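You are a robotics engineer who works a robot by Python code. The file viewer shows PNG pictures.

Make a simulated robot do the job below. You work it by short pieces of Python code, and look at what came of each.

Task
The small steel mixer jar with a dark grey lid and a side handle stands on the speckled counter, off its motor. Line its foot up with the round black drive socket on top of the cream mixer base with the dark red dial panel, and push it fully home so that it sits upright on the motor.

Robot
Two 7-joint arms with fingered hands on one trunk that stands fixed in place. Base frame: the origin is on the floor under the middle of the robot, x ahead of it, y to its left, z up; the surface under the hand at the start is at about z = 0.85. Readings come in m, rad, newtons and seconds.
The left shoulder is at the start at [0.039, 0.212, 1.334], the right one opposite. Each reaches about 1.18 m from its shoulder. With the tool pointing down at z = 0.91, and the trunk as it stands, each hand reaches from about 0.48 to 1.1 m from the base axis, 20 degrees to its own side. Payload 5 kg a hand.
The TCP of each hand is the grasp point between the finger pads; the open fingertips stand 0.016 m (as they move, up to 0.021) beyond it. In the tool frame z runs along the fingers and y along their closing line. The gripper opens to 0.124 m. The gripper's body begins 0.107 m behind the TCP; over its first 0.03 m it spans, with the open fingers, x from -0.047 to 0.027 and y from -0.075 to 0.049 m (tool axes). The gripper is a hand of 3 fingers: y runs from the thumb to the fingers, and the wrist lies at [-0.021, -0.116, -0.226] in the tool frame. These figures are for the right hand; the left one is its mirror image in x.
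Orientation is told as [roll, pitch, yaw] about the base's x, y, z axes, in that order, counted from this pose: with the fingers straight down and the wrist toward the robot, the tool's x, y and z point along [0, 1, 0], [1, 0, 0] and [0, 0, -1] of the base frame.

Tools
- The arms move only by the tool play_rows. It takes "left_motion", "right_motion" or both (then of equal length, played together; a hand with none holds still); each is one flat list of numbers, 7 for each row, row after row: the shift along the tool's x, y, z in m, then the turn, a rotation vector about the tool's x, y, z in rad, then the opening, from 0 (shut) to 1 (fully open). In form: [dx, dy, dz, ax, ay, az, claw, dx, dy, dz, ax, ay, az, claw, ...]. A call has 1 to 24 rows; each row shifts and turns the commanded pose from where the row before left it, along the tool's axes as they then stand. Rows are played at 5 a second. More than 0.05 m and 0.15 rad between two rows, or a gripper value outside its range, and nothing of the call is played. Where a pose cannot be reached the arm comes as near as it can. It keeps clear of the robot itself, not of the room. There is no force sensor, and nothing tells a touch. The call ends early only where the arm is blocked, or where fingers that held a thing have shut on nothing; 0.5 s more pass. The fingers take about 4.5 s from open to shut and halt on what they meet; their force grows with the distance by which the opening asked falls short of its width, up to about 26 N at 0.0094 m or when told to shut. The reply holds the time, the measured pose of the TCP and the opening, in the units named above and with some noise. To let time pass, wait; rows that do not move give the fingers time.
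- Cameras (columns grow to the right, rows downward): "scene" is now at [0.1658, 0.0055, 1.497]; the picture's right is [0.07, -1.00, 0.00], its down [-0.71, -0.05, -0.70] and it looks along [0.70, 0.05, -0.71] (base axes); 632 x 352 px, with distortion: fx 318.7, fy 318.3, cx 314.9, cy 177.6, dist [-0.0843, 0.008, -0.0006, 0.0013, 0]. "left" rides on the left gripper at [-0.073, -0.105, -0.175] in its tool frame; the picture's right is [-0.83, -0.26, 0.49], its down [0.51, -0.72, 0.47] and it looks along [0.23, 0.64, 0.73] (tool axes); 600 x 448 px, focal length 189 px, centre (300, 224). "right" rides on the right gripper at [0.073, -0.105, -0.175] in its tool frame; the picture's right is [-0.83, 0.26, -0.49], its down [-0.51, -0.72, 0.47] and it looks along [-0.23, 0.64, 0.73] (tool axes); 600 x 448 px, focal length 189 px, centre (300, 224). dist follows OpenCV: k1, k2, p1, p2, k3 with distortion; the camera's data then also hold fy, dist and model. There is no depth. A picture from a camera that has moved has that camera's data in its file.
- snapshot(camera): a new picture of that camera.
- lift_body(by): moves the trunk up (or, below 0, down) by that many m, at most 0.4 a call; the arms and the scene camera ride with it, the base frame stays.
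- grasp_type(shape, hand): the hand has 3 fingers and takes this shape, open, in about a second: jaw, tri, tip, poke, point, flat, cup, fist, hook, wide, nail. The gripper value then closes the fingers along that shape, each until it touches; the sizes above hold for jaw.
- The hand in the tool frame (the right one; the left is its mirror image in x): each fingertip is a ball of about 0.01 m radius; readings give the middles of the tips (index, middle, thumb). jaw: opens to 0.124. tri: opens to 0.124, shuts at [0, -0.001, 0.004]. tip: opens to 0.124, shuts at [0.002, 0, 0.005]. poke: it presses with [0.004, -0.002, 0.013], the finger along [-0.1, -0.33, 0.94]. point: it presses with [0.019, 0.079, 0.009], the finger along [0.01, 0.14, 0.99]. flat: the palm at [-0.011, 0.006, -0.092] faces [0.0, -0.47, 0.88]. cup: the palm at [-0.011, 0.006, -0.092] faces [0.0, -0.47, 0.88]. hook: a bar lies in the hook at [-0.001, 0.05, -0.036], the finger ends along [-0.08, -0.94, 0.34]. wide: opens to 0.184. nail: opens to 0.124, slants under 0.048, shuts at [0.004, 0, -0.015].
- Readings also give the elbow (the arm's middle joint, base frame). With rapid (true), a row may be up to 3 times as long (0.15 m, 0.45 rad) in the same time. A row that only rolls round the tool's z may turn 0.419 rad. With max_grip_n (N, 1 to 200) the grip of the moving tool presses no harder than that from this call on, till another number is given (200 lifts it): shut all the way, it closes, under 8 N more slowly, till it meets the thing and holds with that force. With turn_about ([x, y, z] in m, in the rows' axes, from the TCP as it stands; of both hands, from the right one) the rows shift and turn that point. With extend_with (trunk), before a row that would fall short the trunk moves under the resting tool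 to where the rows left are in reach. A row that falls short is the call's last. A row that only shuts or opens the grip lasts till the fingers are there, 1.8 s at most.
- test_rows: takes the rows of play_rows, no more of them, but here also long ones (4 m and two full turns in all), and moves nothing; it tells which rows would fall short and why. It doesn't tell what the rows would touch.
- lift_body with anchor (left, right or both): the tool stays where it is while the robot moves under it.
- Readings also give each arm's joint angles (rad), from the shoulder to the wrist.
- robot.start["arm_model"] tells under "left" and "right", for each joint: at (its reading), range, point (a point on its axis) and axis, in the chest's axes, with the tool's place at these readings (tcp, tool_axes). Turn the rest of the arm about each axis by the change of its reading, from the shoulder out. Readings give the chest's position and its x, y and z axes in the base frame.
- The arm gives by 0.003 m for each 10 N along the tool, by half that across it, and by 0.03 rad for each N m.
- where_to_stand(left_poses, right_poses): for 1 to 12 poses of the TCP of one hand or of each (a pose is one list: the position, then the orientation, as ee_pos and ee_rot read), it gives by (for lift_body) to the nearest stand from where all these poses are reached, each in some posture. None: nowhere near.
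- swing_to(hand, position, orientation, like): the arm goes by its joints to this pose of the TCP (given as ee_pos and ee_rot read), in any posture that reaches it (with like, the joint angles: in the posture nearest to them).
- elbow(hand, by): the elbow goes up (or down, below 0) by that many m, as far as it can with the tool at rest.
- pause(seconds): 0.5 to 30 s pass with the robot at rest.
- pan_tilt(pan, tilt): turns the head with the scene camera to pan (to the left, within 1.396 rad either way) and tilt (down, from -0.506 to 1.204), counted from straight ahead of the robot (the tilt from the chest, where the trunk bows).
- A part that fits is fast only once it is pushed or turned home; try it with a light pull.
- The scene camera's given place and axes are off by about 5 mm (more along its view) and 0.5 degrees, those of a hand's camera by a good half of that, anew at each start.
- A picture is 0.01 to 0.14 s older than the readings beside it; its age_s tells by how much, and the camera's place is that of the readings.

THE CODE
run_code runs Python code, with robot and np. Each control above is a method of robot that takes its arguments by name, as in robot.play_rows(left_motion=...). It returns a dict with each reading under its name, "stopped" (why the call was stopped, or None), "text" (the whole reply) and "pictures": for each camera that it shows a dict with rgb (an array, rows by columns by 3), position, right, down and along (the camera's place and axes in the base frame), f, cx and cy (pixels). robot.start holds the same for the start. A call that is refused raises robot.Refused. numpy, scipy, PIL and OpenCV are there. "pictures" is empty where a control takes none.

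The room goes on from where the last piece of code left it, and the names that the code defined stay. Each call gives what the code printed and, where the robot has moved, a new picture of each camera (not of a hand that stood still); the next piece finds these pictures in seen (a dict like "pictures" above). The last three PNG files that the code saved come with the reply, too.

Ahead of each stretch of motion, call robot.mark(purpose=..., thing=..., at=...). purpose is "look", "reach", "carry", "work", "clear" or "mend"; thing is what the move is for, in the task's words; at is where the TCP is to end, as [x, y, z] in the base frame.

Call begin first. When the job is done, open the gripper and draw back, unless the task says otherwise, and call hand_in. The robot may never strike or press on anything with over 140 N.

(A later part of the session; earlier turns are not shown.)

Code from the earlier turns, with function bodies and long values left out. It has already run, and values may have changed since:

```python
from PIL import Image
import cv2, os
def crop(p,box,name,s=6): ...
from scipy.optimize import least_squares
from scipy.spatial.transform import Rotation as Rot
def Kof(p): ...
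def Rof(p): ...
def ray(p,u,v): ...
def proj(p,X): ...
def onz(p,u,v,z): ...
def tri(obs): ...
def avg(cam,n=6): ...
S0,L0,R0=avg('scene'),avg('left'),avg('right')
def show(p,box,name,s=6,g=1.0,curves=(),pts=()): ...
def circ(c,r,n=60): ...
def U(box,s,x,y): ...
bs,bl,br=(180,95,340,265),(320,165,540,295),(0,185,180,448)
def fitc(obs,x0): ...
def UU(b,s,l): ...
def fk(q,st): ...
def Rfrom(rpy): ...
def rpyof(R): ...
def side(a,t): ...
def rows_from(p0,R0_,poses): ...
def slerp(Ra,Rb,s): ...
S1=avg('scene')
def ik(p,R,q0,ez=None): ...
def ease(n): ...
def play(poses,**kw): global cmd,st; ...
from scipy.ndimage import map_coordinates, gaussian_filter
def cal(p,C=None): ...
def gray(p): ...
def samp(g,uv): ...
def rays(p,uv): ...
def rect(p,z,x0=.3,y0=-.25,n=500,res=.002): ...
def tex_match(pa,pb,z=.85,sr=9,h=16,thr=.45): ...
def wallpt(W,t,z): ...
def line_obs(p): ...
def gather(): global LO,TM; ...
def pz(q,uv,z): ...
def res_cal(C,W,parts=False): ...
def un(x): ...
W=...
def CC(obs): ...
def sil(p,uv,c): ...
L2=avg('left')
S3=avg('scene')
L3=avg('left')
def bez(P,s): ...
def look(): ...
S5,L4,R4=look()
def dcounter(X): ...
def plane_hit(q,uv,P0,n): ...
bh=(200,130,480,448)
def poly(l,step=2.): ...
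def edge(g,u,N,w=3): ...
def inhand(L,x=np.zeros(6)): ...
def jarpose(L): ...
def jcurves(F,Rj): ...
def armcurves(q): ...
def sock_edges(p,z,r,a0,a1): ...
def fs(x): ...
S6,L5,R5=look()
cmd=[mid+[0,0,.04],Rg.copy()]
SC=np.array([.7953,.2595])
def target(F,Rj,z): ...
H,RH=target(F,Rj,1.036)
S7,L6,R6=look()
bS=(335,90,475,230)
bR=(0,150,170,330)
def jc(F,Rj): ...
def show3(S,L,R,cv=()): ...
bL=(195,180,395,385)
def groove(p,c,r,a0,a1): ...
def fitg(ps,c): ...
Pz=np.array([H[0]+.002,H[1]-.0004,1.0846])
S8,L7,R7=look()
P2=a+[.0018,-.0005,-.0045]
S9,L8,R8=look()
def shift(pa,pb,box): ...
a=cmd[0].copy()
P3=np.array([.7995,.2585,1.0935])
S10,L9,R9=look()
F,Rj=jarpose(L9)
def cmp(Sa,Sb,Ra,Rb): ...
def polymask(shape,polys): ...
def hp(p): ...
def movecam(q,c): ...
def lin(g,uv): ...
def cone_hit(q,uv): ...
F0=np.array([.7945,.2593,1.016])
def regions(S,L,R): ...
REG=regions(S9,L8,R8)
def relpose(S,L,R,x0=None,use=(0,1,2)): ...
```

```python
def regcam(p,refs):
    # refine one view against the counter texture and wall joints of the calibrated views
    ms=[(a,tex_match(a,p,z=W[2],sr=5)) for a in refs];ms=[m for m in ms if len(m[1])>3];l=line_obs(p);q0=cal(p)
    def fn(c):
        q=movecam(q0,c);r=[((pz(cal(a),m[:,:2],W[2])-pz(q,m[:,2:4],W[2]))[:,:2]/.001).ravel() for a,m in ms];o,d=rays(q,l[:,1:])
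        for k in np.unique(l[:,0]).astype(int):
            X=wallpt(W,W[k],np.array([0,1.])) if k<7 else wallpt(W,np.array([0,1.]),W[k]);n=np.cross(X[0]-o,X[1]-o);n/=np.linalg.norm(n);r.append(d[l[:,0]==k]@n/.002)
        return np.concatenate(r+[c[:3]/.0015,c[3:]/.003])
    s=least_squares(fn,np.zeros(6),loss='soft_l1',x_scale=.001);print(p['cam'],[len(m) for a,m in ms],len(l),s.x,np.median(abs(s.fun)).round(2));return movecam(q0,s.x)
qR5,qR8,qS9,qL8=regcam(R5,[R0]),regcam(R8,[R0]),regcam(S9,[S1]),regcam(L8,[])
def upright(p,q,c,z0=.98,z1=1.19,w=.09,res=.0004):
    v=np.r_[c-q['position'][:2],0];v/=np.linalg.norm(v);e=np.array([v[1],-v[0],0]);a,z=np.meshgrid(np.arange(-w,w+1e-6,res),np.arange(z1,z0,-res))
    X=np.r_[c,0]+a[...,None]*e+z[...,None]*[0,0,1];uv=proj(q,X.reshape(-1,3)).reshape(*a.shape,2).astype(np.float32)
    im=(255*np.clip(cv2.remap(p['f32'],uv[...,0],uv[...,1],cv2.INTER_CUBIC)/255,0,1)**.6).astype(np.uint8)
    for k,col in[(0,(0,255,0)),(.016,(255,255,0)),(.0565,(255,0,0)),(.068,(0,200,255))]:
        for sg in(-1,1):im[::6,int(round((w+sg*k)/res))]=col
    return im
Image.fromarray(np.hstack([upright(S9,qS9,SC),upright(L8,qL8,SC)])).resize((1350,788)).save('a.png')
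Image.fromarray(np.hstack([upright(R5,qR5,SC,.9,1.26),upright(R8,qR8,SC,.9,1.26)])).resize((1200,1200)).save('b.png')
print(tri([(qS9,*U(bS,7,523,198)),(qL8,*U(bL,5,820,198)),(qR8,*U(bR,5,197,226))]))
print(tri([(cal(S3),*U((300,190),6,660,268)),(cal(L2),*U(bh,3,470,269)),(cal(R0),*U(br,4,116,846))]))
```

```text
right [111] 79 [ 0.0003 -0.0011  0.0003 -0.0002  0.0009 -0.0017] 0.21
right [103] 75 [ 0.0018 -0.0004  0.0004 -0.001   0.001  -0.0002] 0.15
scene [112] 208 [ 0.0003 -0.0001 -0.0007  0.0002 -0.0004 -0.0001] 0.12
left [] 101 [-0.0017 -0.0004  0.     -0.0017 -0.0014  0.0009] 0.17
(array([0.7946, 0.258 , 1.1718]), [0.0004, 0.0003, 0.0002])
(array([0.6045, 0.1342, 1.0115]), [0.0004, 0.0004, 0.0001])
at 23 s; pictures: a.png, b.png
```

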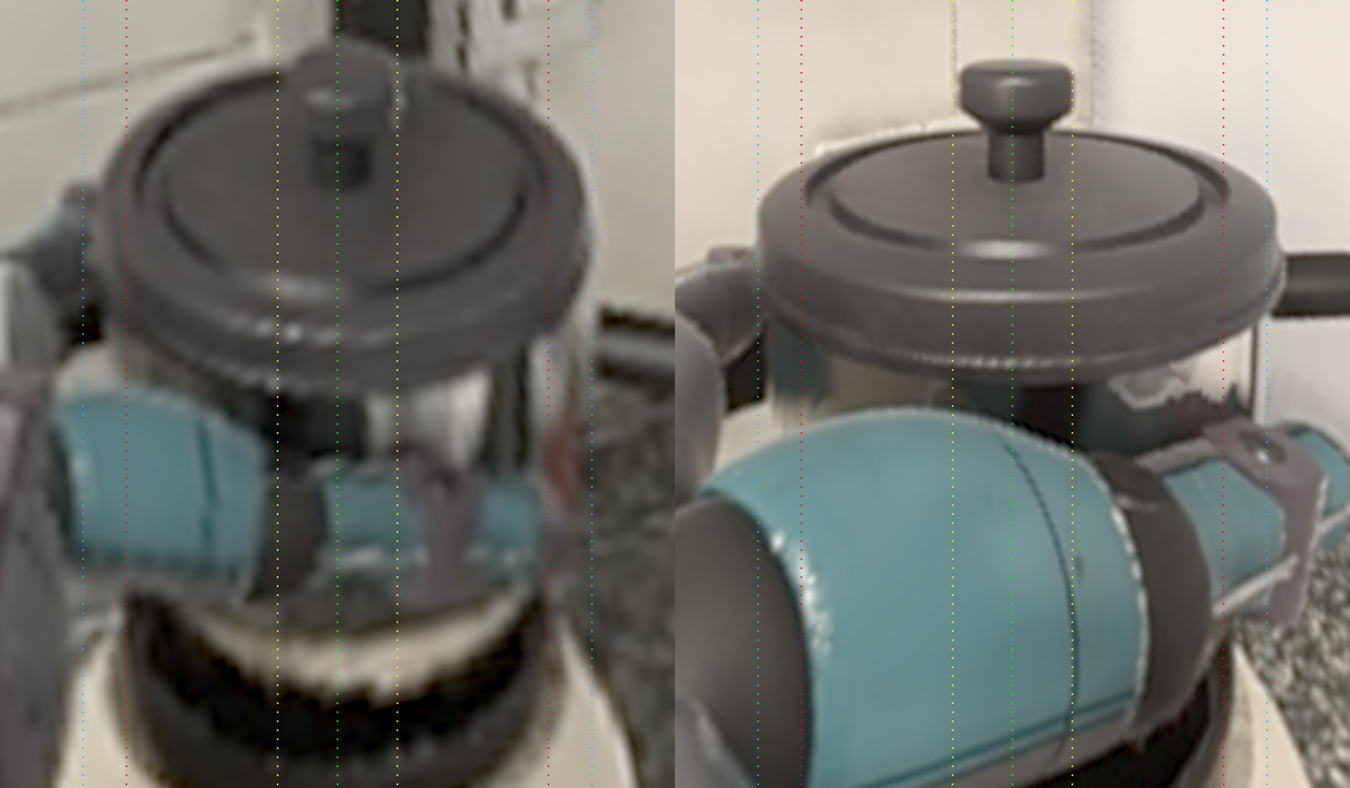

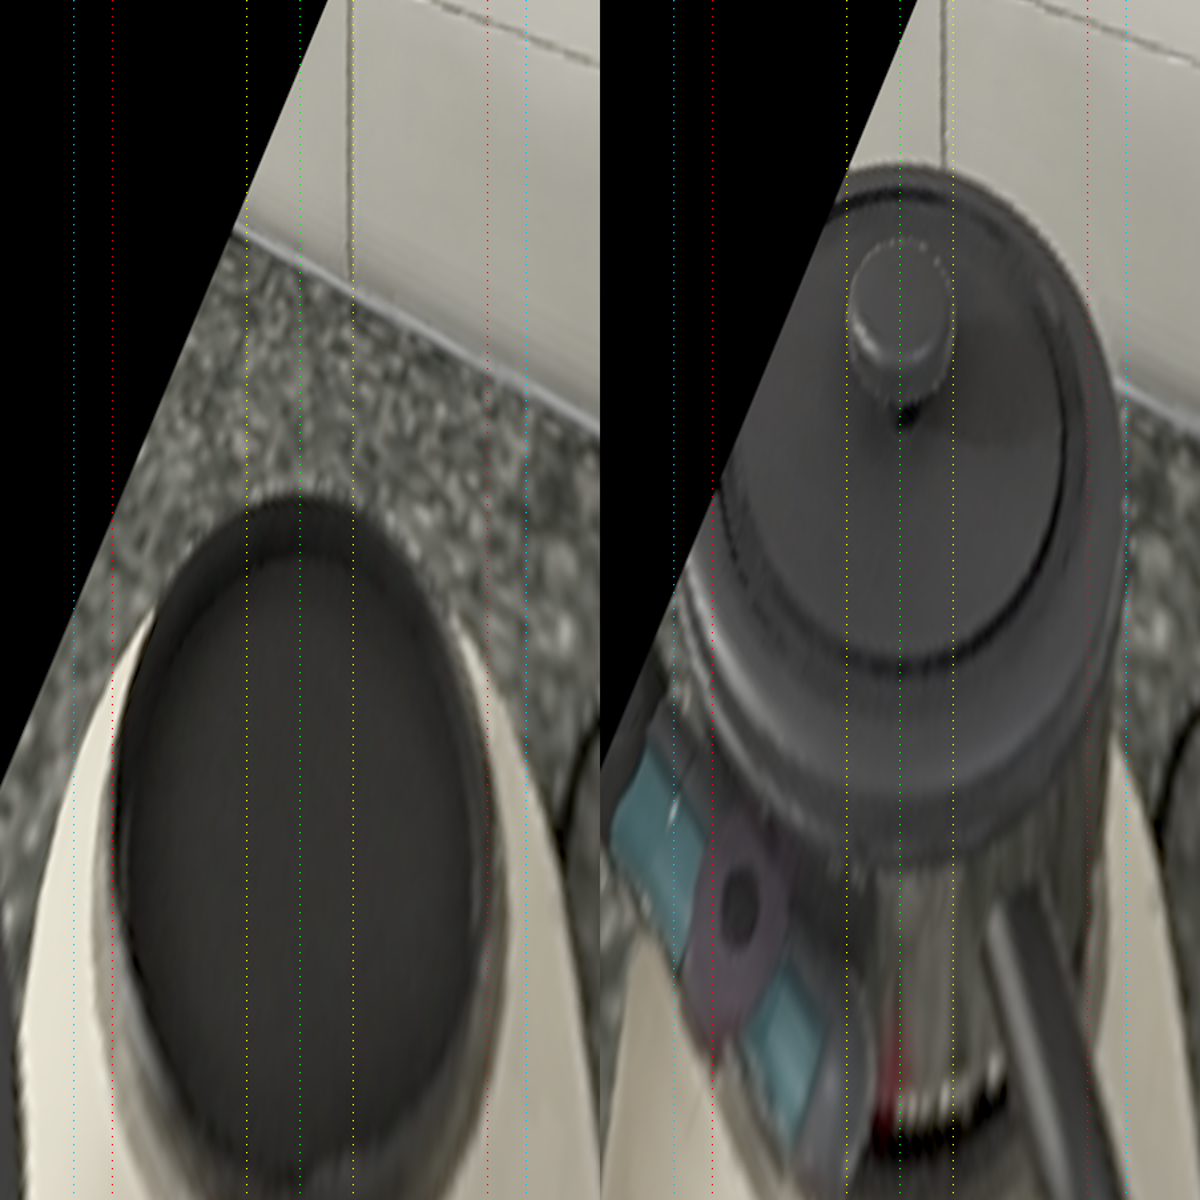

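```python
a=cmd[0].copy();RH2=RH@Rot.from_rotvec([0,-.045,0]).as_matrix();H2=np.array([.8007,.2601,1.113])
robot.mark(purpose="mend",thing="lift the mixer jar clear and press it home again",at=[float(x) for x in H2])
play([(a+(H2-a)*s,slerp(RH,RH2,s),0) for s in ease(5)])
S11,L10,R10=look()
x=relpose(S11,L10,R10,np.array([0,.001,.023,0,0,0]));jarpose(L10)
qS,qL=regcam(S11,[S1]),regcam(L10,[])
Image.fromarray(np.hstack([upright(S11,qS,SC,.98,1.21),upright(L10,qL,SC,.98,1.21)])).resize((1350,862)).save('a.png')
```

```text
stopped None | t 25.1 pos [0.8001, 0.2592, 1.1108] err [-0.0006 -0.0009 -0.0022] roterr [ 0.0032  0.0003 -0.002 ]
gap 0.1192 [[-0.008, 0.0722, 0.0022], [0.016, 0.0699, 0.0043], [0.0007, -0.0703, 0.0019]] q [0.38, 0.25, 0.003, 1.874, 0.169, -0.67, 1.562] elbow [0.1547, 0.3306, 0.9328] chest [-0.0115, 0.0005, 1.378]
foot shift mm [-0.65  0.86 26.19] rot [ 0.0054 -0.0059  0.0073] res 0.45
in hand [-0.0054 -0.0007  0.      0.031   0.0066  0.0331] 0.37 foot [0.796  0.2604 1.0376] axis [-0.0391  0.0022  0.9992]
scene [107] 200 [ 0.0004  0.     -0.0006 -0.     -0.0002  0.    ] 0.11
left [] 104 [-0.0008 -0.0003 -0.0013 -0.0006  0.0012 -0.0003] 0.13
at 25 s; pictures: scene, left, a.png
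```

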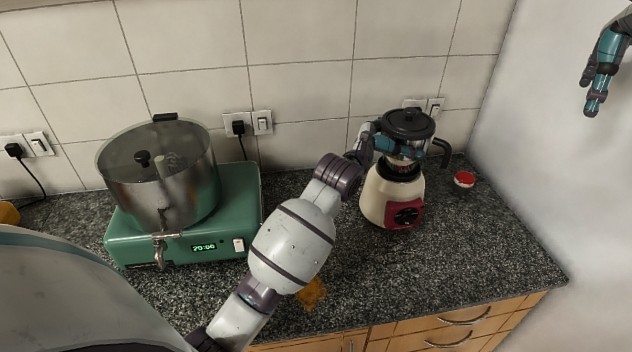

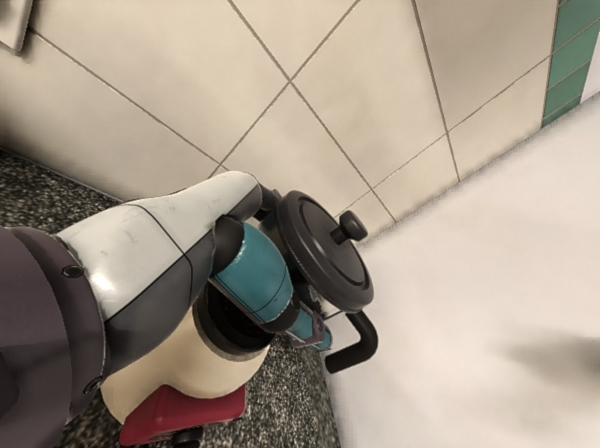

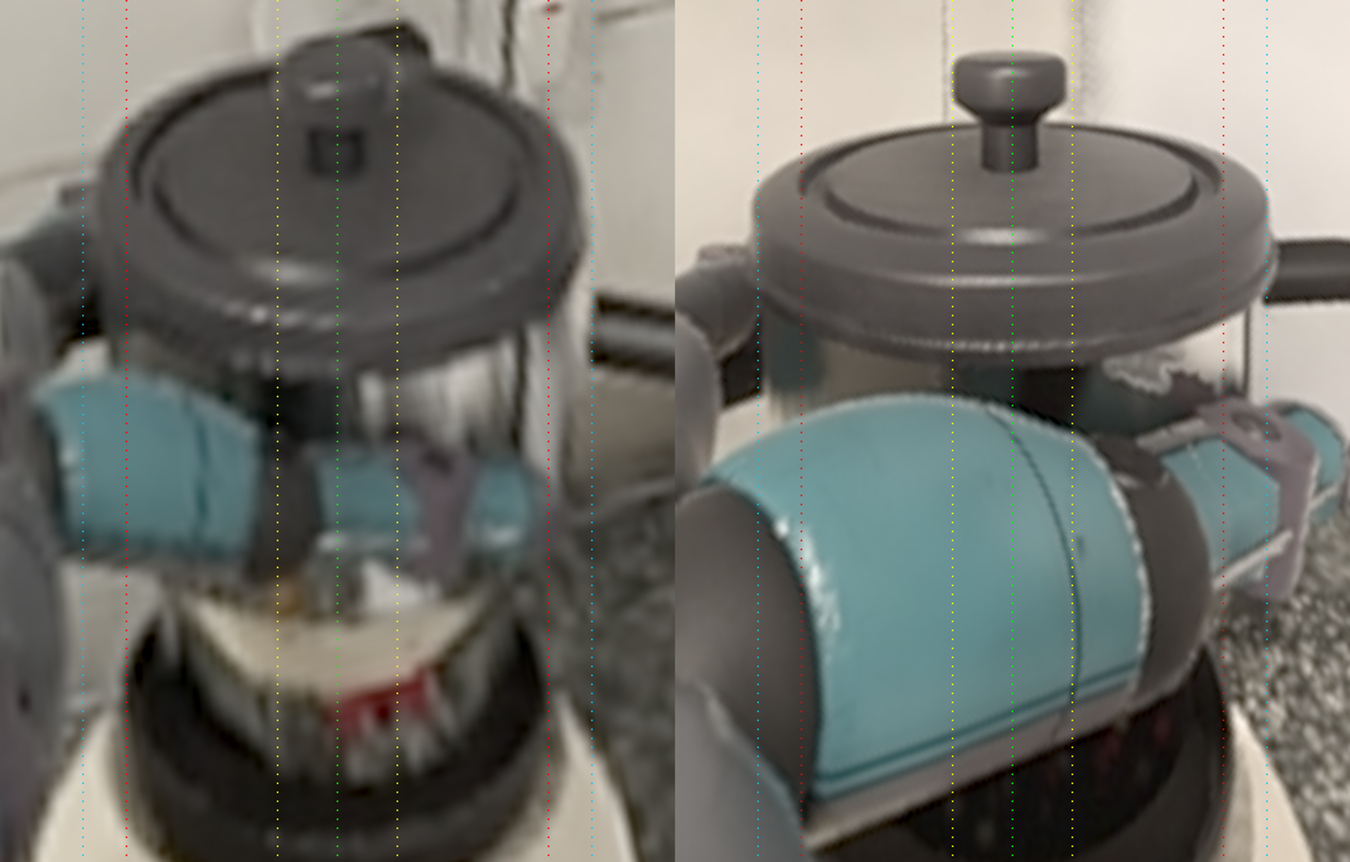

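```python
P4=np.array([.8020,.2598,1.072])
robot.mark(purpose="work",thing="push the mixer jar home in the drive socket",at=[float(x) for x in P4])
zs=[1.109,1.102,1.095,1.089,1.085,1.081,1.078,1.075,1.073,1.072,1.072,1.072,1.072]
play([(np.r_[H2[:2]+(P4-H2)[:2]*min(1,(1.113-z)/.036),z],RH2,0) for z in zs])
S12,L11,R11=look()
x=relpose(S12,L11,R11);jarpose(L11);cmp(S9,S12,R8,R11);print('in hand px',shift(L10,L11,(295,215,370,290)))
qS,qL=regcam(S12,[S1]),regcam(L11,[])
Image.fromarray(np.hstack([upright(S12,qS,SC),upright(L11,qL,SC)])).resize((1350,788)).save('a.png')
```

```text
stopped None | t 27.8 pos [0.7996, 0.2614, 1.0791] err [-0.0024  0.0016  0.0071] roterr [ 0.0027 -0.0133 -0.0041]
gap 0.1197 [[-0.0089, 0.0718, 0.0022], [0.0145, 0.07, 0.0047], [-0.0038, -0.0698, 0.0018]] q [0.351, 0.248, -0.002, 1.826, 0.166, -0.579, 1.56] elbow [0.1413, 0.3302, 0.9254] chest [-0.0127, 0.0004, 1.3776]
foot shift mm [2.25 0.86 0.43] rot [-0.0017 -0.0064 -0.0045] res 0.56
in hand [ 0.0071 -0.002  -0.0024 -0.0199 -0.0886 -0.0901] 0.54 foot [0.8153 0.2568 1.0026] axis [-0.1449  0.0558  0.9879]
lid (array([-0.3438, -0.3654]), 0.983) handle (array([-0.0873, -0.3868]), 0.995) base (array([-0.0692,  0.1234]), 0.991) counter (array([0.0218, 0.0595]), 0.994)
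R lid (array([ 0.0527, -0.855 ]), 0.994) R base (array([ 0.1575, -0.024 ]), 0.994) R counter (array([ 0.0772, -0.0174]), 0.994)
in hand px (array([ 8.9952, -5.0572]), 0.801)
scene [112] 206 [ 0.0003  0.0001 -0.0006  0.0001 -0.0003 -0.0002] 0.12
left [] 105 [-0.0012 -0.0008  0.0001 -0.0001 -0.0001 -0.0019] 0.15
at 28 s; pictures: scene, left, a.png
```

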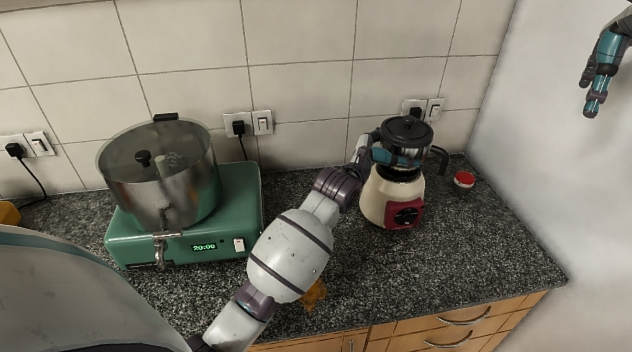

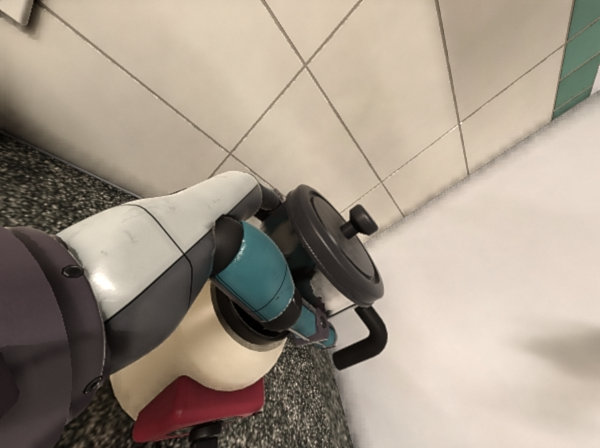

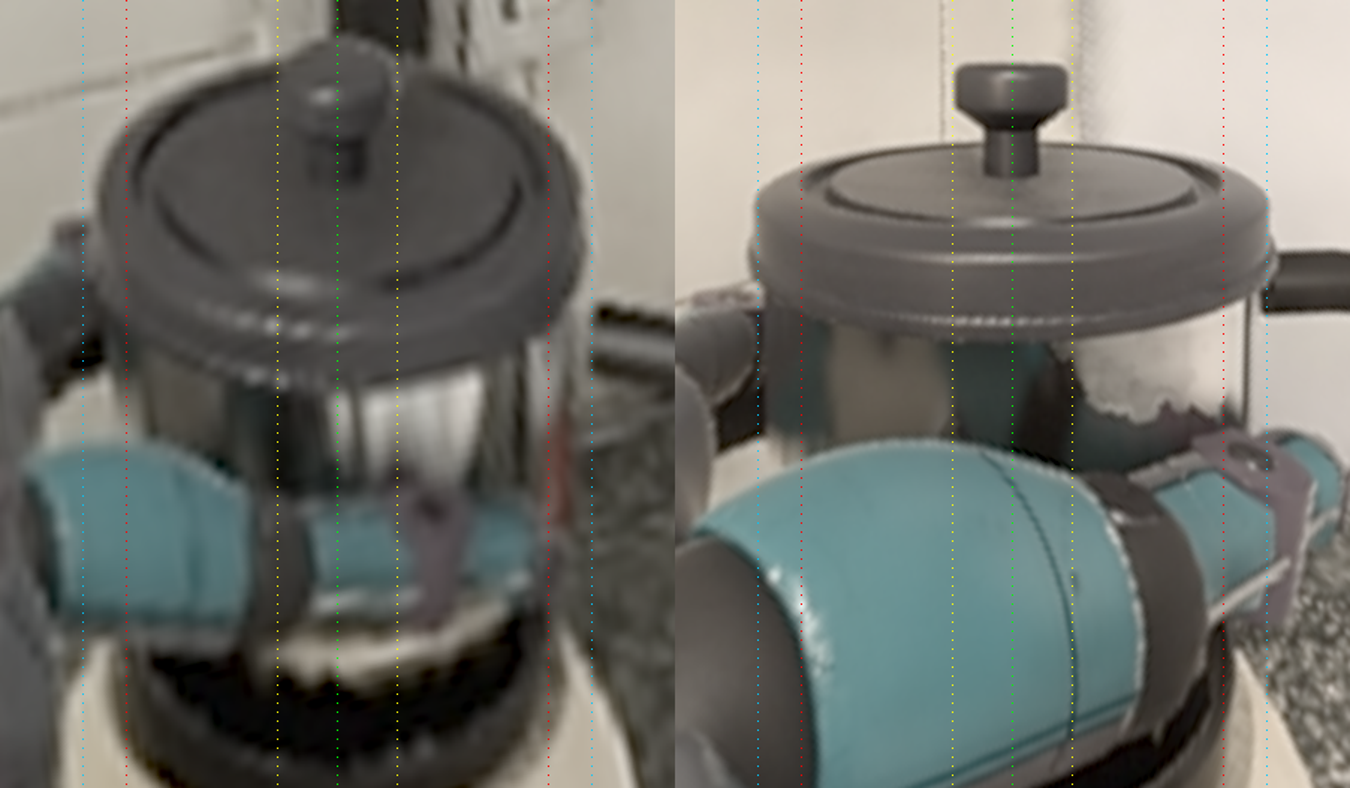

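```python
a=cmd[0].copy();P5=np.array([.8012,.2600,1.0845])
robot.mark(purpose="work",thing="light pull to check that the mixer jar is home",at=[float(x) for x in P5])
play([(a+(P5-a)*s,RH2,0) for s in(.25,.55,.8,.93,1,1)])
S13,L12,R12=look()
cmp(S12,S13,R11,R12);print('in hand px',shift(L11,L12,(305,208,380,285)),'base px',shift(L11,L12,(135,335,275,430)))
relpose(S12,L11,R11,use=(0,2));relpose(S13,L12,R12,use=(0,2));relpose(S13,L12,R12)
qS,qL=regcam(S13,[S1]),regcam(L12,[])
Image.fromarray(np.hstack([upright(S13,qS,SC),upright(L12,qL,SC)])).resize((1350,788)).save('a.png')
```

```text
stopped None | t 29.3 pos [0.8002, 0.26, 1.0854] err [-0.001   0.      0.0009] roterr [-0.0016 -0.001  -0.001 ]
gap 0.1201 [[-0.0079, 0.071, 0.0023], [0.0146, 0.0695, 0.0053], [0.0039, -0.0708, 0.002]] q [0.358, 0.246, 0.002, 1.84, 0.168, -0.611, 1.56] elbow [0.1466, 0.3294, 0.9288] chest [-0.0106, 0.0001, 1.3777]
lid (array([ 1.168 , -0.2567]), 0.959) handle (array([-0.3102,  0.2749]), 0.99) base (array([-0.0692,  0.0208]), 0.997) counter (array([0.1299, 0.056 ]), 0.975)
R lid (array([0.4502, 0.7172]), 0.977) R base (array([-0.6319,  1.1521]), 0.992) R counter (array([-0.4404,  0.9017]), 0.9)
in hand px (array([-1.9866,  5.9866]), 0.921) base px (array([-4.4976,  1.6913]), 0.977)
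foot shift mm [ 1.82  1.52 -0.09] rot [ 0.0009 -0.002   0.0019] res 0.29
foot shift mm [0.79 3.65 2.12] rot [ 0.0388  0.011  -0.005 ] res 0.34
foot shift mm [1.49 3.87 3.93] rot [ 0.0492  0.0022 -0.0141] res 0.64
scene [111] 204 [ 0.0003 -0.     -0.0007  0.0002 -0.0004 -0.    ] 0.13
left [] 105 [-0.0014 -0.0016 -0.0008 -0.0009  0.0005 -0.0001] 0.15
at 29 s; pictures: scene, left, a.png
```

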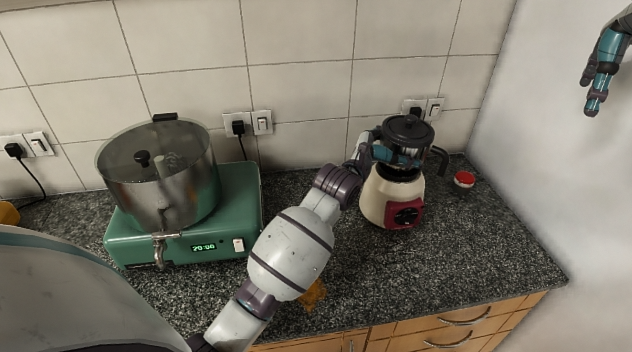

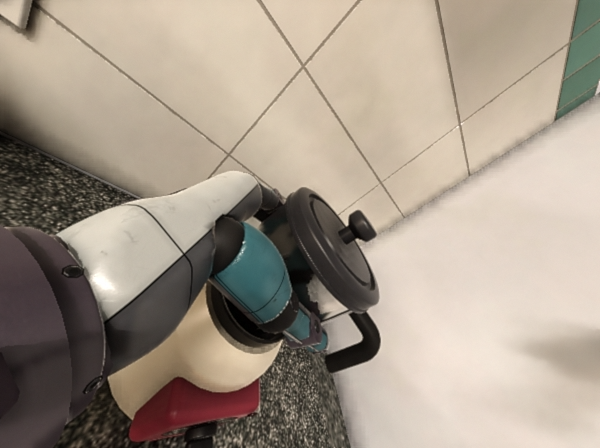

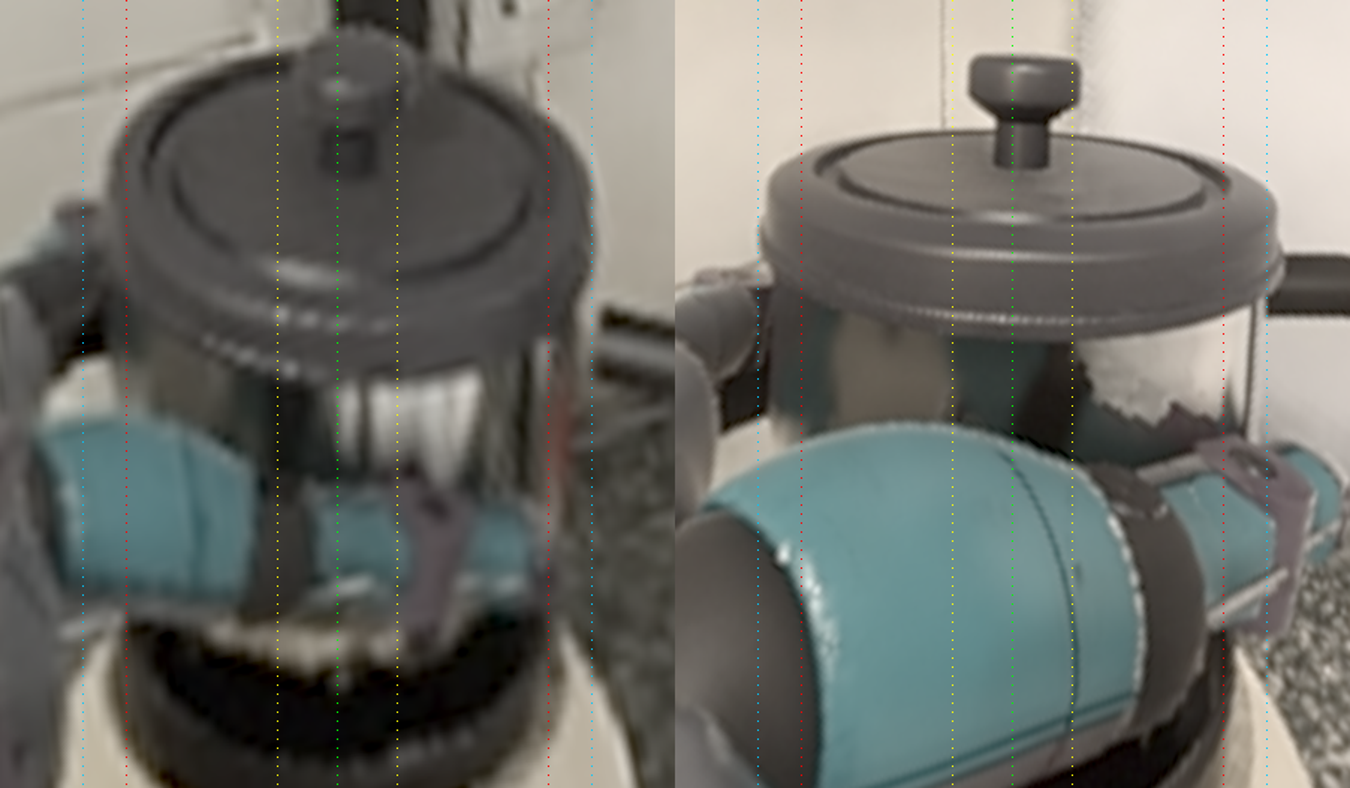

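```python
seq=[('hover1',S7,L6,R6,H,RH),('press1',S8,L7,R7,Pz,RH),('press2',S9,L8,R8,P2,RH),('pull1',S10,L9,R9,P3,RH),('hover2',S11,L10,R10,H2,RH2),('press3',S12,L11,R11,P4,RH2),('pull2',S13,L12,R12,P5,RH2)]
q0=regcam(L10,[]);g0=hp(L10)
uv=polymask((448,600),[[(255,405),(275,360),(318,360),(338,440),(250,442)],[(45,442),(85,405),(100,410),(110,442)]]);Xc=pz(q0,uv,W[2])
uv=polymask((448,600),[[(100,385),(190,325),(200,300),(225,340),(268,345),(250,385),(245,412),(130,440)]]);Xb=cone_hit(q0,uv);Xb=Xb[Xb[:,2]<1.04]
uv=polymask((448,600),[[(60,20),(400,20),(440,140),(390,190),(300,160),(200,160),(60,130)]]);Xw=plane_hit(q0,uv,wallpt(W,np.array([0.]),1.)[0],np.array([np.cos(W[0]),np.sin(W[0]),0]))
XA=np.vstack([Xc,Xb,Xw]);v0=lin(g0,proj(q0,XA))
for n,S,L,R,pc,Rc in seq:
    q1=cal(L);g=hp(L)
    s=least_squares(lambda c:np.r_[(lin(g,proj(movecam(q1,c),XA))-v0)/.05,c[:3]/.003,c[3:]/.005],np.zeros(6)+1e-5,loss='soft_l1',x_scale=.001);q=movecam(q1,s.x)
    M=Rof(q).T@Rof(q0);tcp=M@(H2-q0['position'])+q['position']
    print(n,'R',shift(R10,R,(155,240,220,320))[0],shift(R10,R,(110,110,210,180))[0],'S',shift(S11,S,(90,90,290,270))[0],'thumb',shift(L10,L,(292,312,334,350))[0],'\n    tcp-cmd mm',((tcp-pc)*1000).round(1),'rot',Rot.from_matrix(M@RH2@Rc.T).as_rotvec())
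print('closed thumb',shift(L10,L3,(292,312,334,350)))
ims=[]
for L in(L3,L6,L8,L9,L10,L11,L12):
    a=cv2.resize(L['f32'][270:360,260:350],None,fx=4,fy=4,interpolation=cv2.INTER_CUBIC);a=(255*np.clip(a/255,0,1)**.6).astype(np.uint8);a[::60,::3]=(255,0,0);a[::3,::60]=(255,0,0);ims.append(a)
Image.fromarray(np.vstack([np.hstack(ims[:4]),np.hstack([ims[0]]+ims[4:])])).save('a.png')
```

```text
left [] 104 [-0.0008 -0.0003 -0.0013 -0.0006  0.0012 -0.0003] 0.13
hover1 R [ 0.017  -0.0695] [ 0.0434 -0.2048] S [ 0.374  -0.3498] thumb [-0.073  -0.2169] 
    tcp-cmd mm [ 0.9  0.5 -0.7] rot [-0.0007  0.006   0.001 ]
press1 R [ 0.2964 -0.6966] [ 0.2363 -0.7161] S [0.2714 0.1514] thumb [ 2.0779 -1.2311] 
    tcp-cmd mm [-0.6  1.5  4.6] rot [ 0.0063 -0.0062 -0.0012]
press2 R [ 0.2814 -0.7193] [ 0.3665 -0.4961] S [0.3716 0.1149] thumb [ 2.552  -1.6385] 
    tcp-cmd mm [-2.5  1.7  8.1] rot [ 0.0045 -0.0064 -0.0036]
pull1 R [-0.0844  0.0595] [-0.0793  0.2206] S [-0.2252  0.2839] thumb [-0.8916  0.2966] 
    tcp-cmd mm [-0.7  0.9  0.3] rot [0.0002 0.0003 0.0004]
hover2 R [0. 0.] [0. 0.] S [0. 0.] thumb [0. 0.] 
    tcp-cmd mm [0. 0. 0.] rot [0. 0. 0.]
press3 R [ 0.3793 -0.7278] [ 0.4627 -0.428 ] S [ 0.5287 -0.0944] thumb [ 4.2119 -2.2453] 
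    tcp-cmd mm [-2.6  1.2  8.4] rot [ 0.0018 -0.0136 -0.0018]
pull2 R [-0.0665  0.1493] [0.0449 0.4711] S [-0.1749  0.2316] thumb [-2.4004  1.6503] 
    tcp-cmd mm [-0.2  0.7  1.9] rot [-0.0034 -0.002  -0.0002]
closed thumb (array([-0.1346, -2.0341]), 0.588)
at 29 s; pictures: a.png
```

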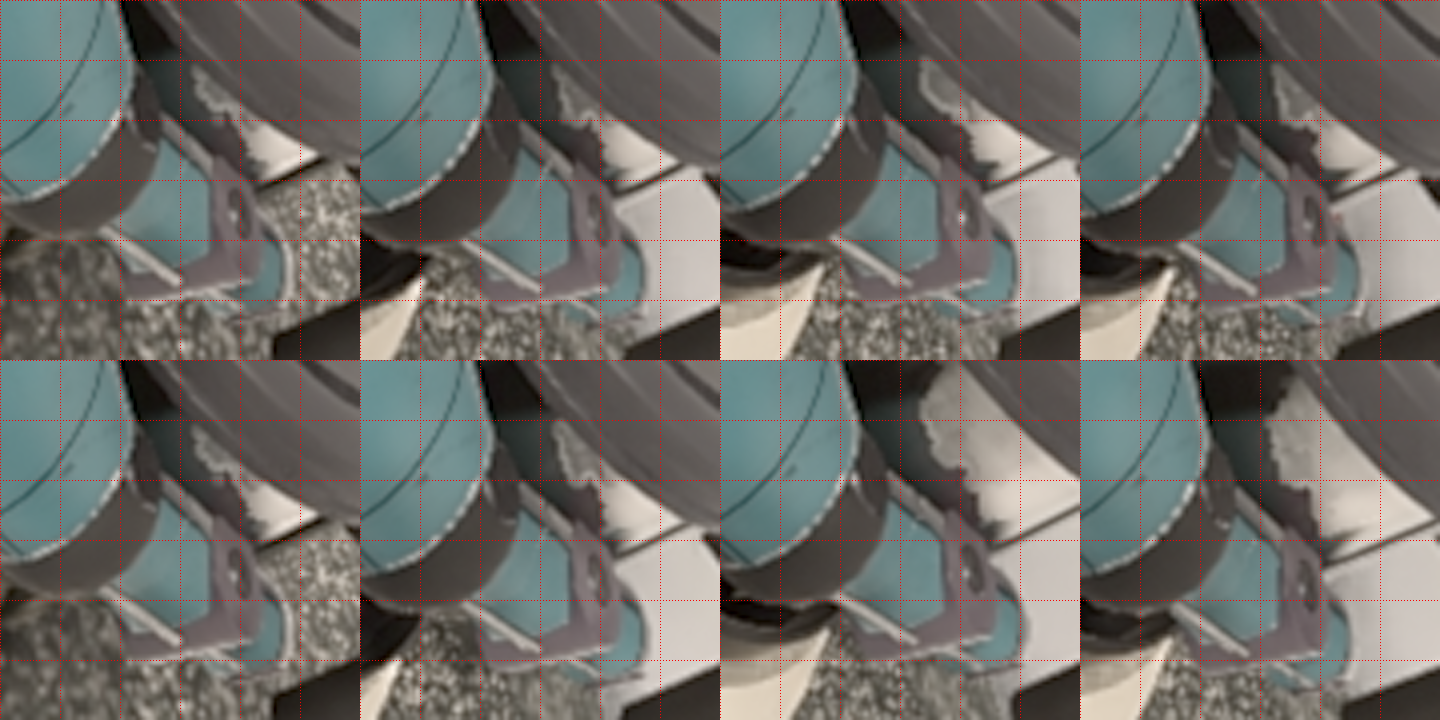

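```python
P6=P5+[0,0,.0025]
robot.mark(purpose="work",thing="light pull to check that the mixer jar is home",at=[float(x) for x in P6])
play([((P5+P6)/2,RH2,0),(P6,RH2,0),(P6,RH2,0)])
S14,L13,R13=look()
def load(L,pc,Rc):
    q1=cal(L);g=hp(L)
    s=least_squares(lambda c:np.r_[(lin(g,proj(movecam(q1,c),XA))-v0)/.05,c[:3]/.003,c[3:]/.005],np.zeros(6)+1e-5,loss='soft_l1',x_scale=.001);q=movecam(q1,s.x)
    M=Rof(q).T@Rof(q0);tcp=M@(H2-q0['position'])+q['position']
    print('thumb',shift(L10,L,(292,312,334,350))[0],'tcp-cmd mm',((tcp-pc)*1000).round(1),'rot',Rot.from_matrix(M@RH2@Rc.T).as_rotvec())
load(L13,P6,RH2)
cmp(S13,S14,R12,R13);print('in hand px',shift(L12,L13,(305,208,380,285)),'base px',shift(L12,L13,(135,335,275,430)))
relpose(S14,L13,R13,np.array([.001,.003,.003,.03,.01,0]),use=(0,2))
qS,qL=regcam(S14,[S1]),regcam(L13,[])
Image.fromarray(np.hstack([upright(S14,qS,SC),upright(L13,qL,SC)])).resize((1350,788)).save('a.png')
```

```text
stopped None | t 30.2 pos [0.8012, 0.2604, 1.0861] err [ 0.      0.0004 -0.0009] roterr [ 0.0022  0.0023 -0.004 ]
gap 0.1199 [[-0.0071, 0.0711, 0.0018], [0.0164, 0.0691, 0.0053], [0.0015, -0.0704, 0.0016]] q [0.36, 0.248, 0.002, 1.843, 0.168, -0.616, 1.559] elbow [0.1424, 0.3292, 0.928] chest [-0.0105, 0.0002, 1.3778]
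thumb [-0.7107  0.6749] tcp-cmd mm [-0.3  1.2  0.7] rot [ 0.0003 -0.0006  0.    ]
lid (array([-0.1946, -1.1238]), 0.982) handle (array([ 0.5858, -0.9222]), 0.996) base (array([ 0.013 , -0.0029]), 1.0) counter (array([0.0279, 0.0023]), 0.999)
R lid (array([-1.095 , -1.3597]), 0.991) R base (array([-0.0871, -0.0616]), 0.997) R counter (array([-0.0091, -0.0448]), 0.997)
in hand px (array([ 0.0603, -1.4366]), 0.972) base px (array([0.0827, 0.7759]), 0.995)
foot shift mm [0.51 3.39 3.88] rot [ 0.0269  0.0193 -0.0032] res 0.37
scene [113] 201 [ 0.0003 -0.0001 -0.0007  0.0001 -0.0004 -0.0001] 0.13
left [] 103 [-0.001  -0.0008 -0.0009  0.0007 -0.0001  0.0003] 0.2
at 30 s; pictures: scene, a.png
```

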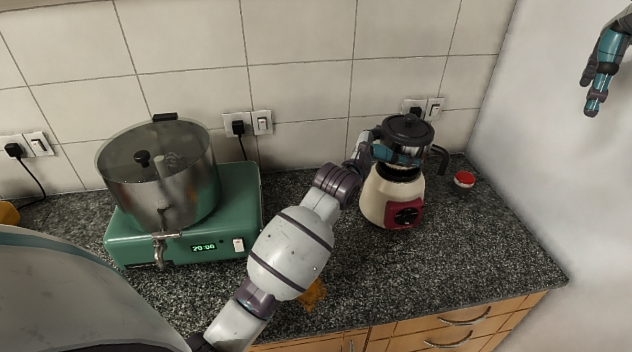

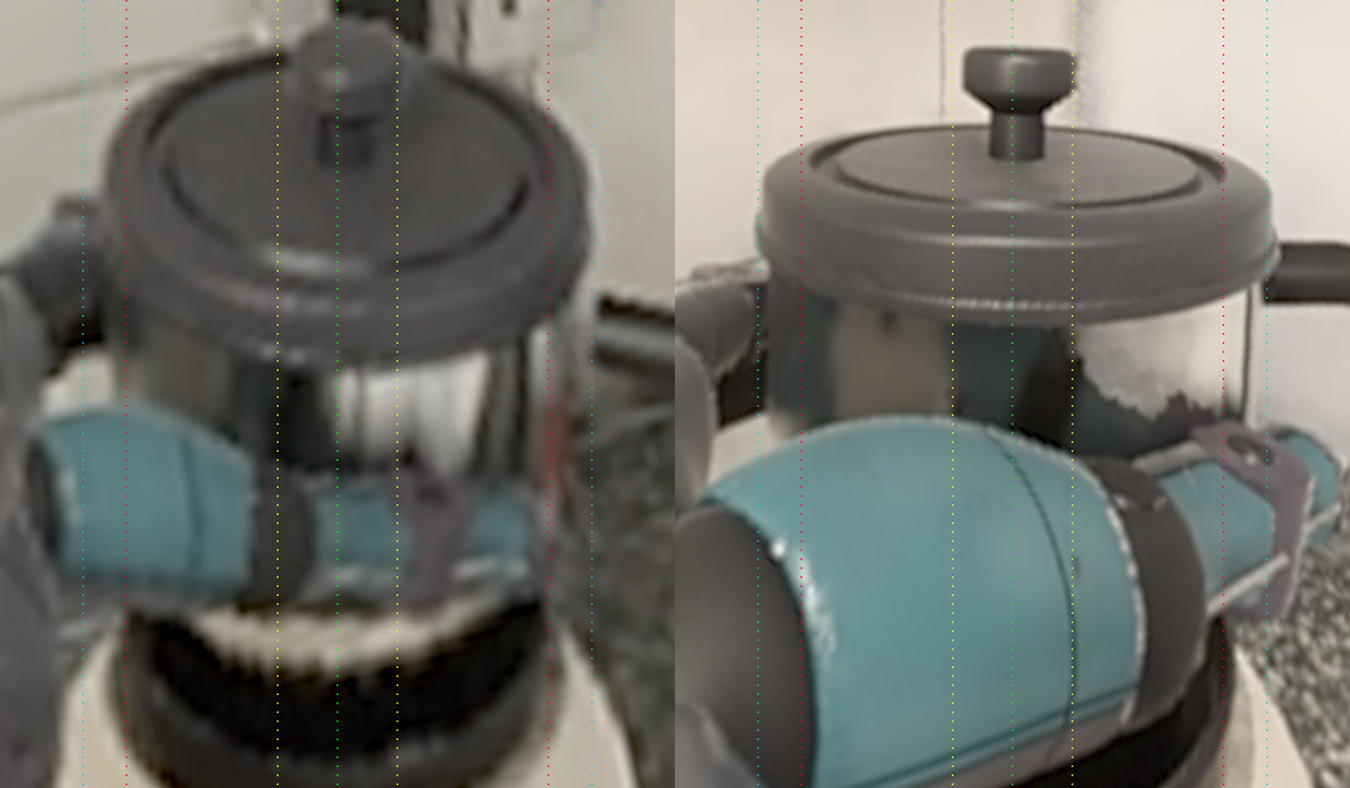

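```python
a=cmd[0].copy();RH3=Rot.from_rotvec([-.022,-.018,0]).as_matrix()@RH2
H3=np.array([.8010,.2598,1.107]);P7=np.array([.8016,.2597,1.0705])
robot.mark(purpose="mend",thing="lift the mixer jar clear and press it home again",at=[float(x) for x in P7])
up=[(a+(H3-a)*s,slerp(RH2,RH3,s),0) for s in ease(5)]
zs=[1.107,1.104,1.098,1.091,1.086,1.082,1.078,1.075,1.072,1.0705,1.0705,1.0705,1.0705]
play(up+[(np.r_[H3[:2]+(P7-H3)[:2]*min(1,(1.107-z)/.032),z],RH3,0) for z in zs])
S15,L14,R14=look()
load(L14,P7,RH3);cmp(S12,S15,R11,R14)
relpose(S15,L14,R14,use=(0,2))
qS,qL=regcam(S15,[S1]),regcam(L14,[])
Image.fromarray(np.hstack([upright(S15,qS,SC),upright(L14,qL,SC)])).resize((1350,788)).save('a.png')
```

```text
stopped None | t 34.0 pos [0.7988, 0.2594, 1.0753] err [-0.0028 -0.0003  0.0048] roterr [ 0.006  -0.0112 -0.004 ]
gap 0.12 [[-0.0089, 0.0725, 0.0022], [0.0145, 0.0685, 0.0065], [-0.0051, -0.0701, 0.0028]] q [0.344, 0.243, 0.0, 1.813, 0.171, -0.545, 1.566] elbow [0.1378, 0.3269, 0.925] chest [-0.0133, 0.0, 1.3775]
thumb [ 5.0752 -2.2772] tcp-cmd mm [-1.5  1.1  7.4] rot [ 0.0061 -0.0121 -0.0023]
lid (array([ 0.5005, -0.0852]), 0.989) handle (array([ 0.7571, -0.0468]), 0.998) base (array([0.0942, 0.0605]), 0.997) counter (array([-0.0023, -0.038 ]), 0.992)
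R lid (array([ 0.9646, -0.297 ]), 0.994) R base (array([-0.208 ,  0.0547]), 0.998) R counter (array([-0.0527, -0.0347]), 0.993)
foot shift mm [2.65 0.06 0.03] rot [-0.0033  0.0025  0.0049] res 0.33
scene [113] 208 [ 0.0003 -0.     -0.0005  0.0001 -0.0004 -0.0001] 0.13
left [] 104 [-0.0018 -0.0005 -0.0005  0.002  -0.      0.0003] 0.13
at 34 s; pictures: scene, left, a.png
```

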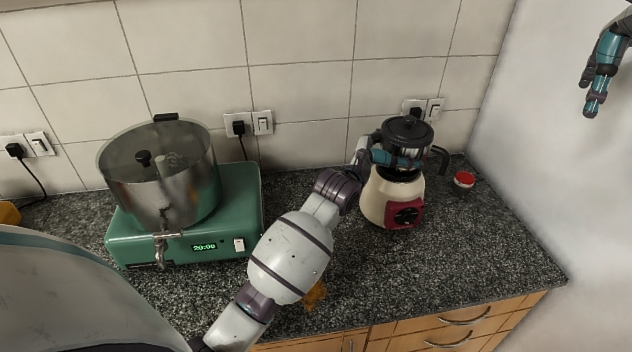

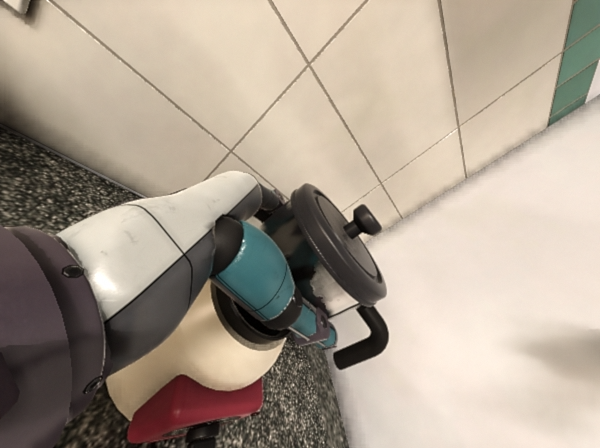

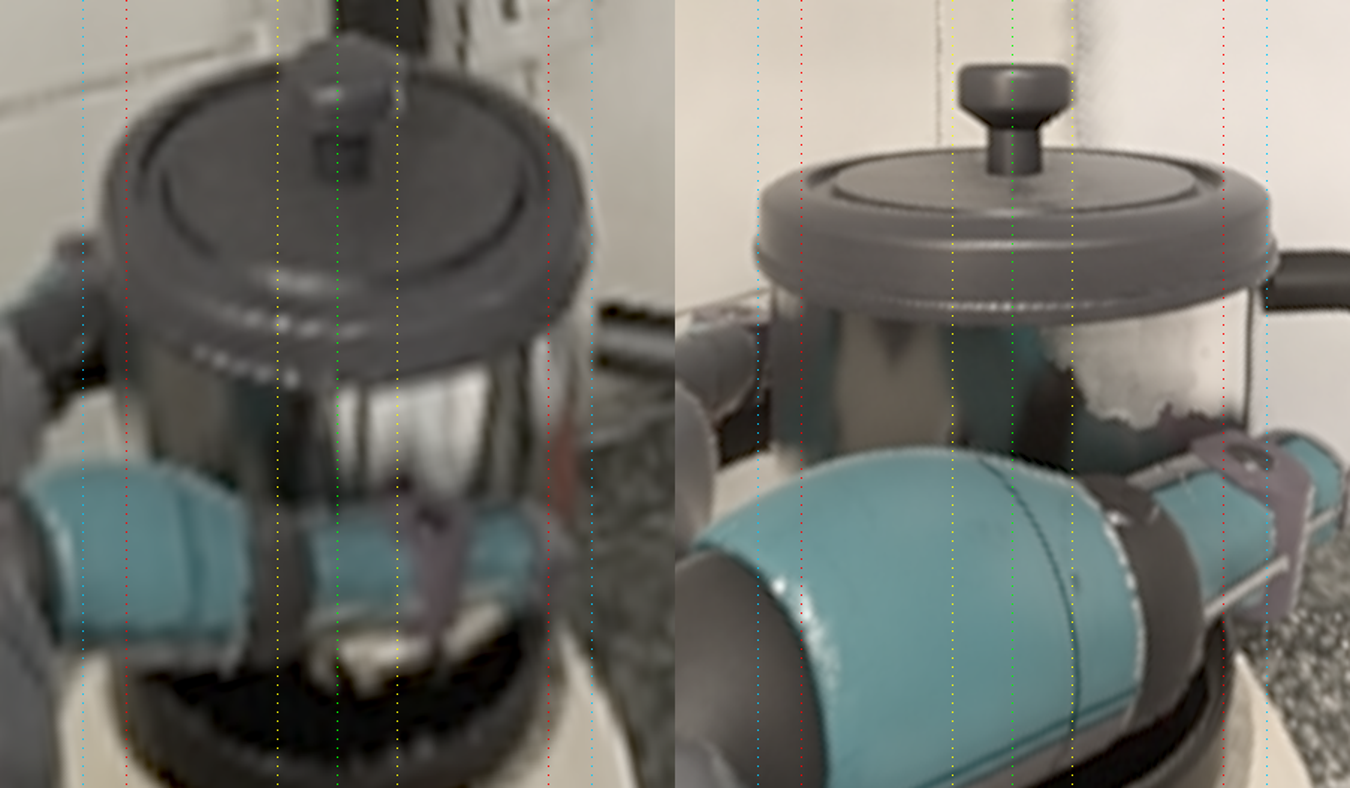

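```python
a=cmd[0].copy();E=a+[-.0012,.0008,.0042];hz=np.r_[RH3[:2,2],0];hz/=np.linalg.norm(hz)
OUT=E-.135*hz+[0,0,.025]
leg=[((a+E)/2,RH3,0),(E,RH3,.7),(E,RH3,.88)]+[(E-.135*hz*s+[0,0,.025*s*s],RH3,.88+.12*min(1,3*s)) for s in ease(10)]
t=robot.test_rows(left_motion=rows_from(*cmd,leg));print(t['text'])
if 'every row' in t['text']:
    robot.mark(purpose="clear",thing="small steel mixer jar",at=[float(x) for x in OUT])
    play(leg)
S16,L15,R15=look();cmp(S15,S16,R14,R15);relpose(S16,L15,R15,use=(0,2))
qS,qL,qR=regcam(S16,[S1]),regcam(L15,[]),regcam(R15,[R0])
Image.fromarray(np.hstack([upright(S16,qS,SC,.94),upright(L15,qL,SC,.94)])).resize((1350,938)).save('a.png')
show(qS,bS,'b.png',7,.6,[circ([*SC,1.028],.056)]);show(qR,bR,'c.png',5,.6,[circ([*SC,1.028],.056)])
```

```text
every row is in reach
left fingertips at the last pose, as now bent (base frame): [[0.74, 0.399, 1.107], [0.739, 0.396, 1.084], [0.653, 0.286, 1.103]]
stopped None | t 38.0 pos [0.6929, 0.3429, 1.099] err [-0.0011 -0.0007 -0.0007] roterr [ 0.0009  0.0018 -0.003 ]
gap 0.1835 [[-0.0096, 0.1015, -0.0181], [0.0158, 0.1016, -0.0178], [-0.0007, -0.103, -0.02]] q [0.12, 0.422, 0.136, 2.051, 0.342, -0.59, 1.609] elbow [0.0348, 0.4121, 0.9402] chest [-0.0113, -0.0006, 1.3771]
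lid (array([ 0.0311, -0.1696]), 0.99) handle (array([-0.0533, -0.2044]), 0.995) base (array([0.3367, 0.2755]), 0.915) counter (array([0.1206, 0.0671]), 0.971)
R lid (array([-0.3544,  1.1102]), 0.991) R base (array([-0.3616,  1.0626]), 0.967) R counter (array([-0.3207,  0.7212]), 0.872)
foot shift mm [2.15 1.29 0.86] rot [-0.0006 -0.0056  0.0082] res 0.28
scene [155] 199 [ 0.0001 -0.0001 -0.0009  0.0003 -0.0007 -0.0001] 0.11
left [] 119 [ 0.0003 -0.0008 -0.001   0.0018  0.0003  0.001 ] 0.16
right [104] 76 [ 0.001  -0.0001  0.0005 -0.     -0.0004 -0.0012] 0.1
at 38 s; pictures: scene, left, a.png, b.png, c.png
```

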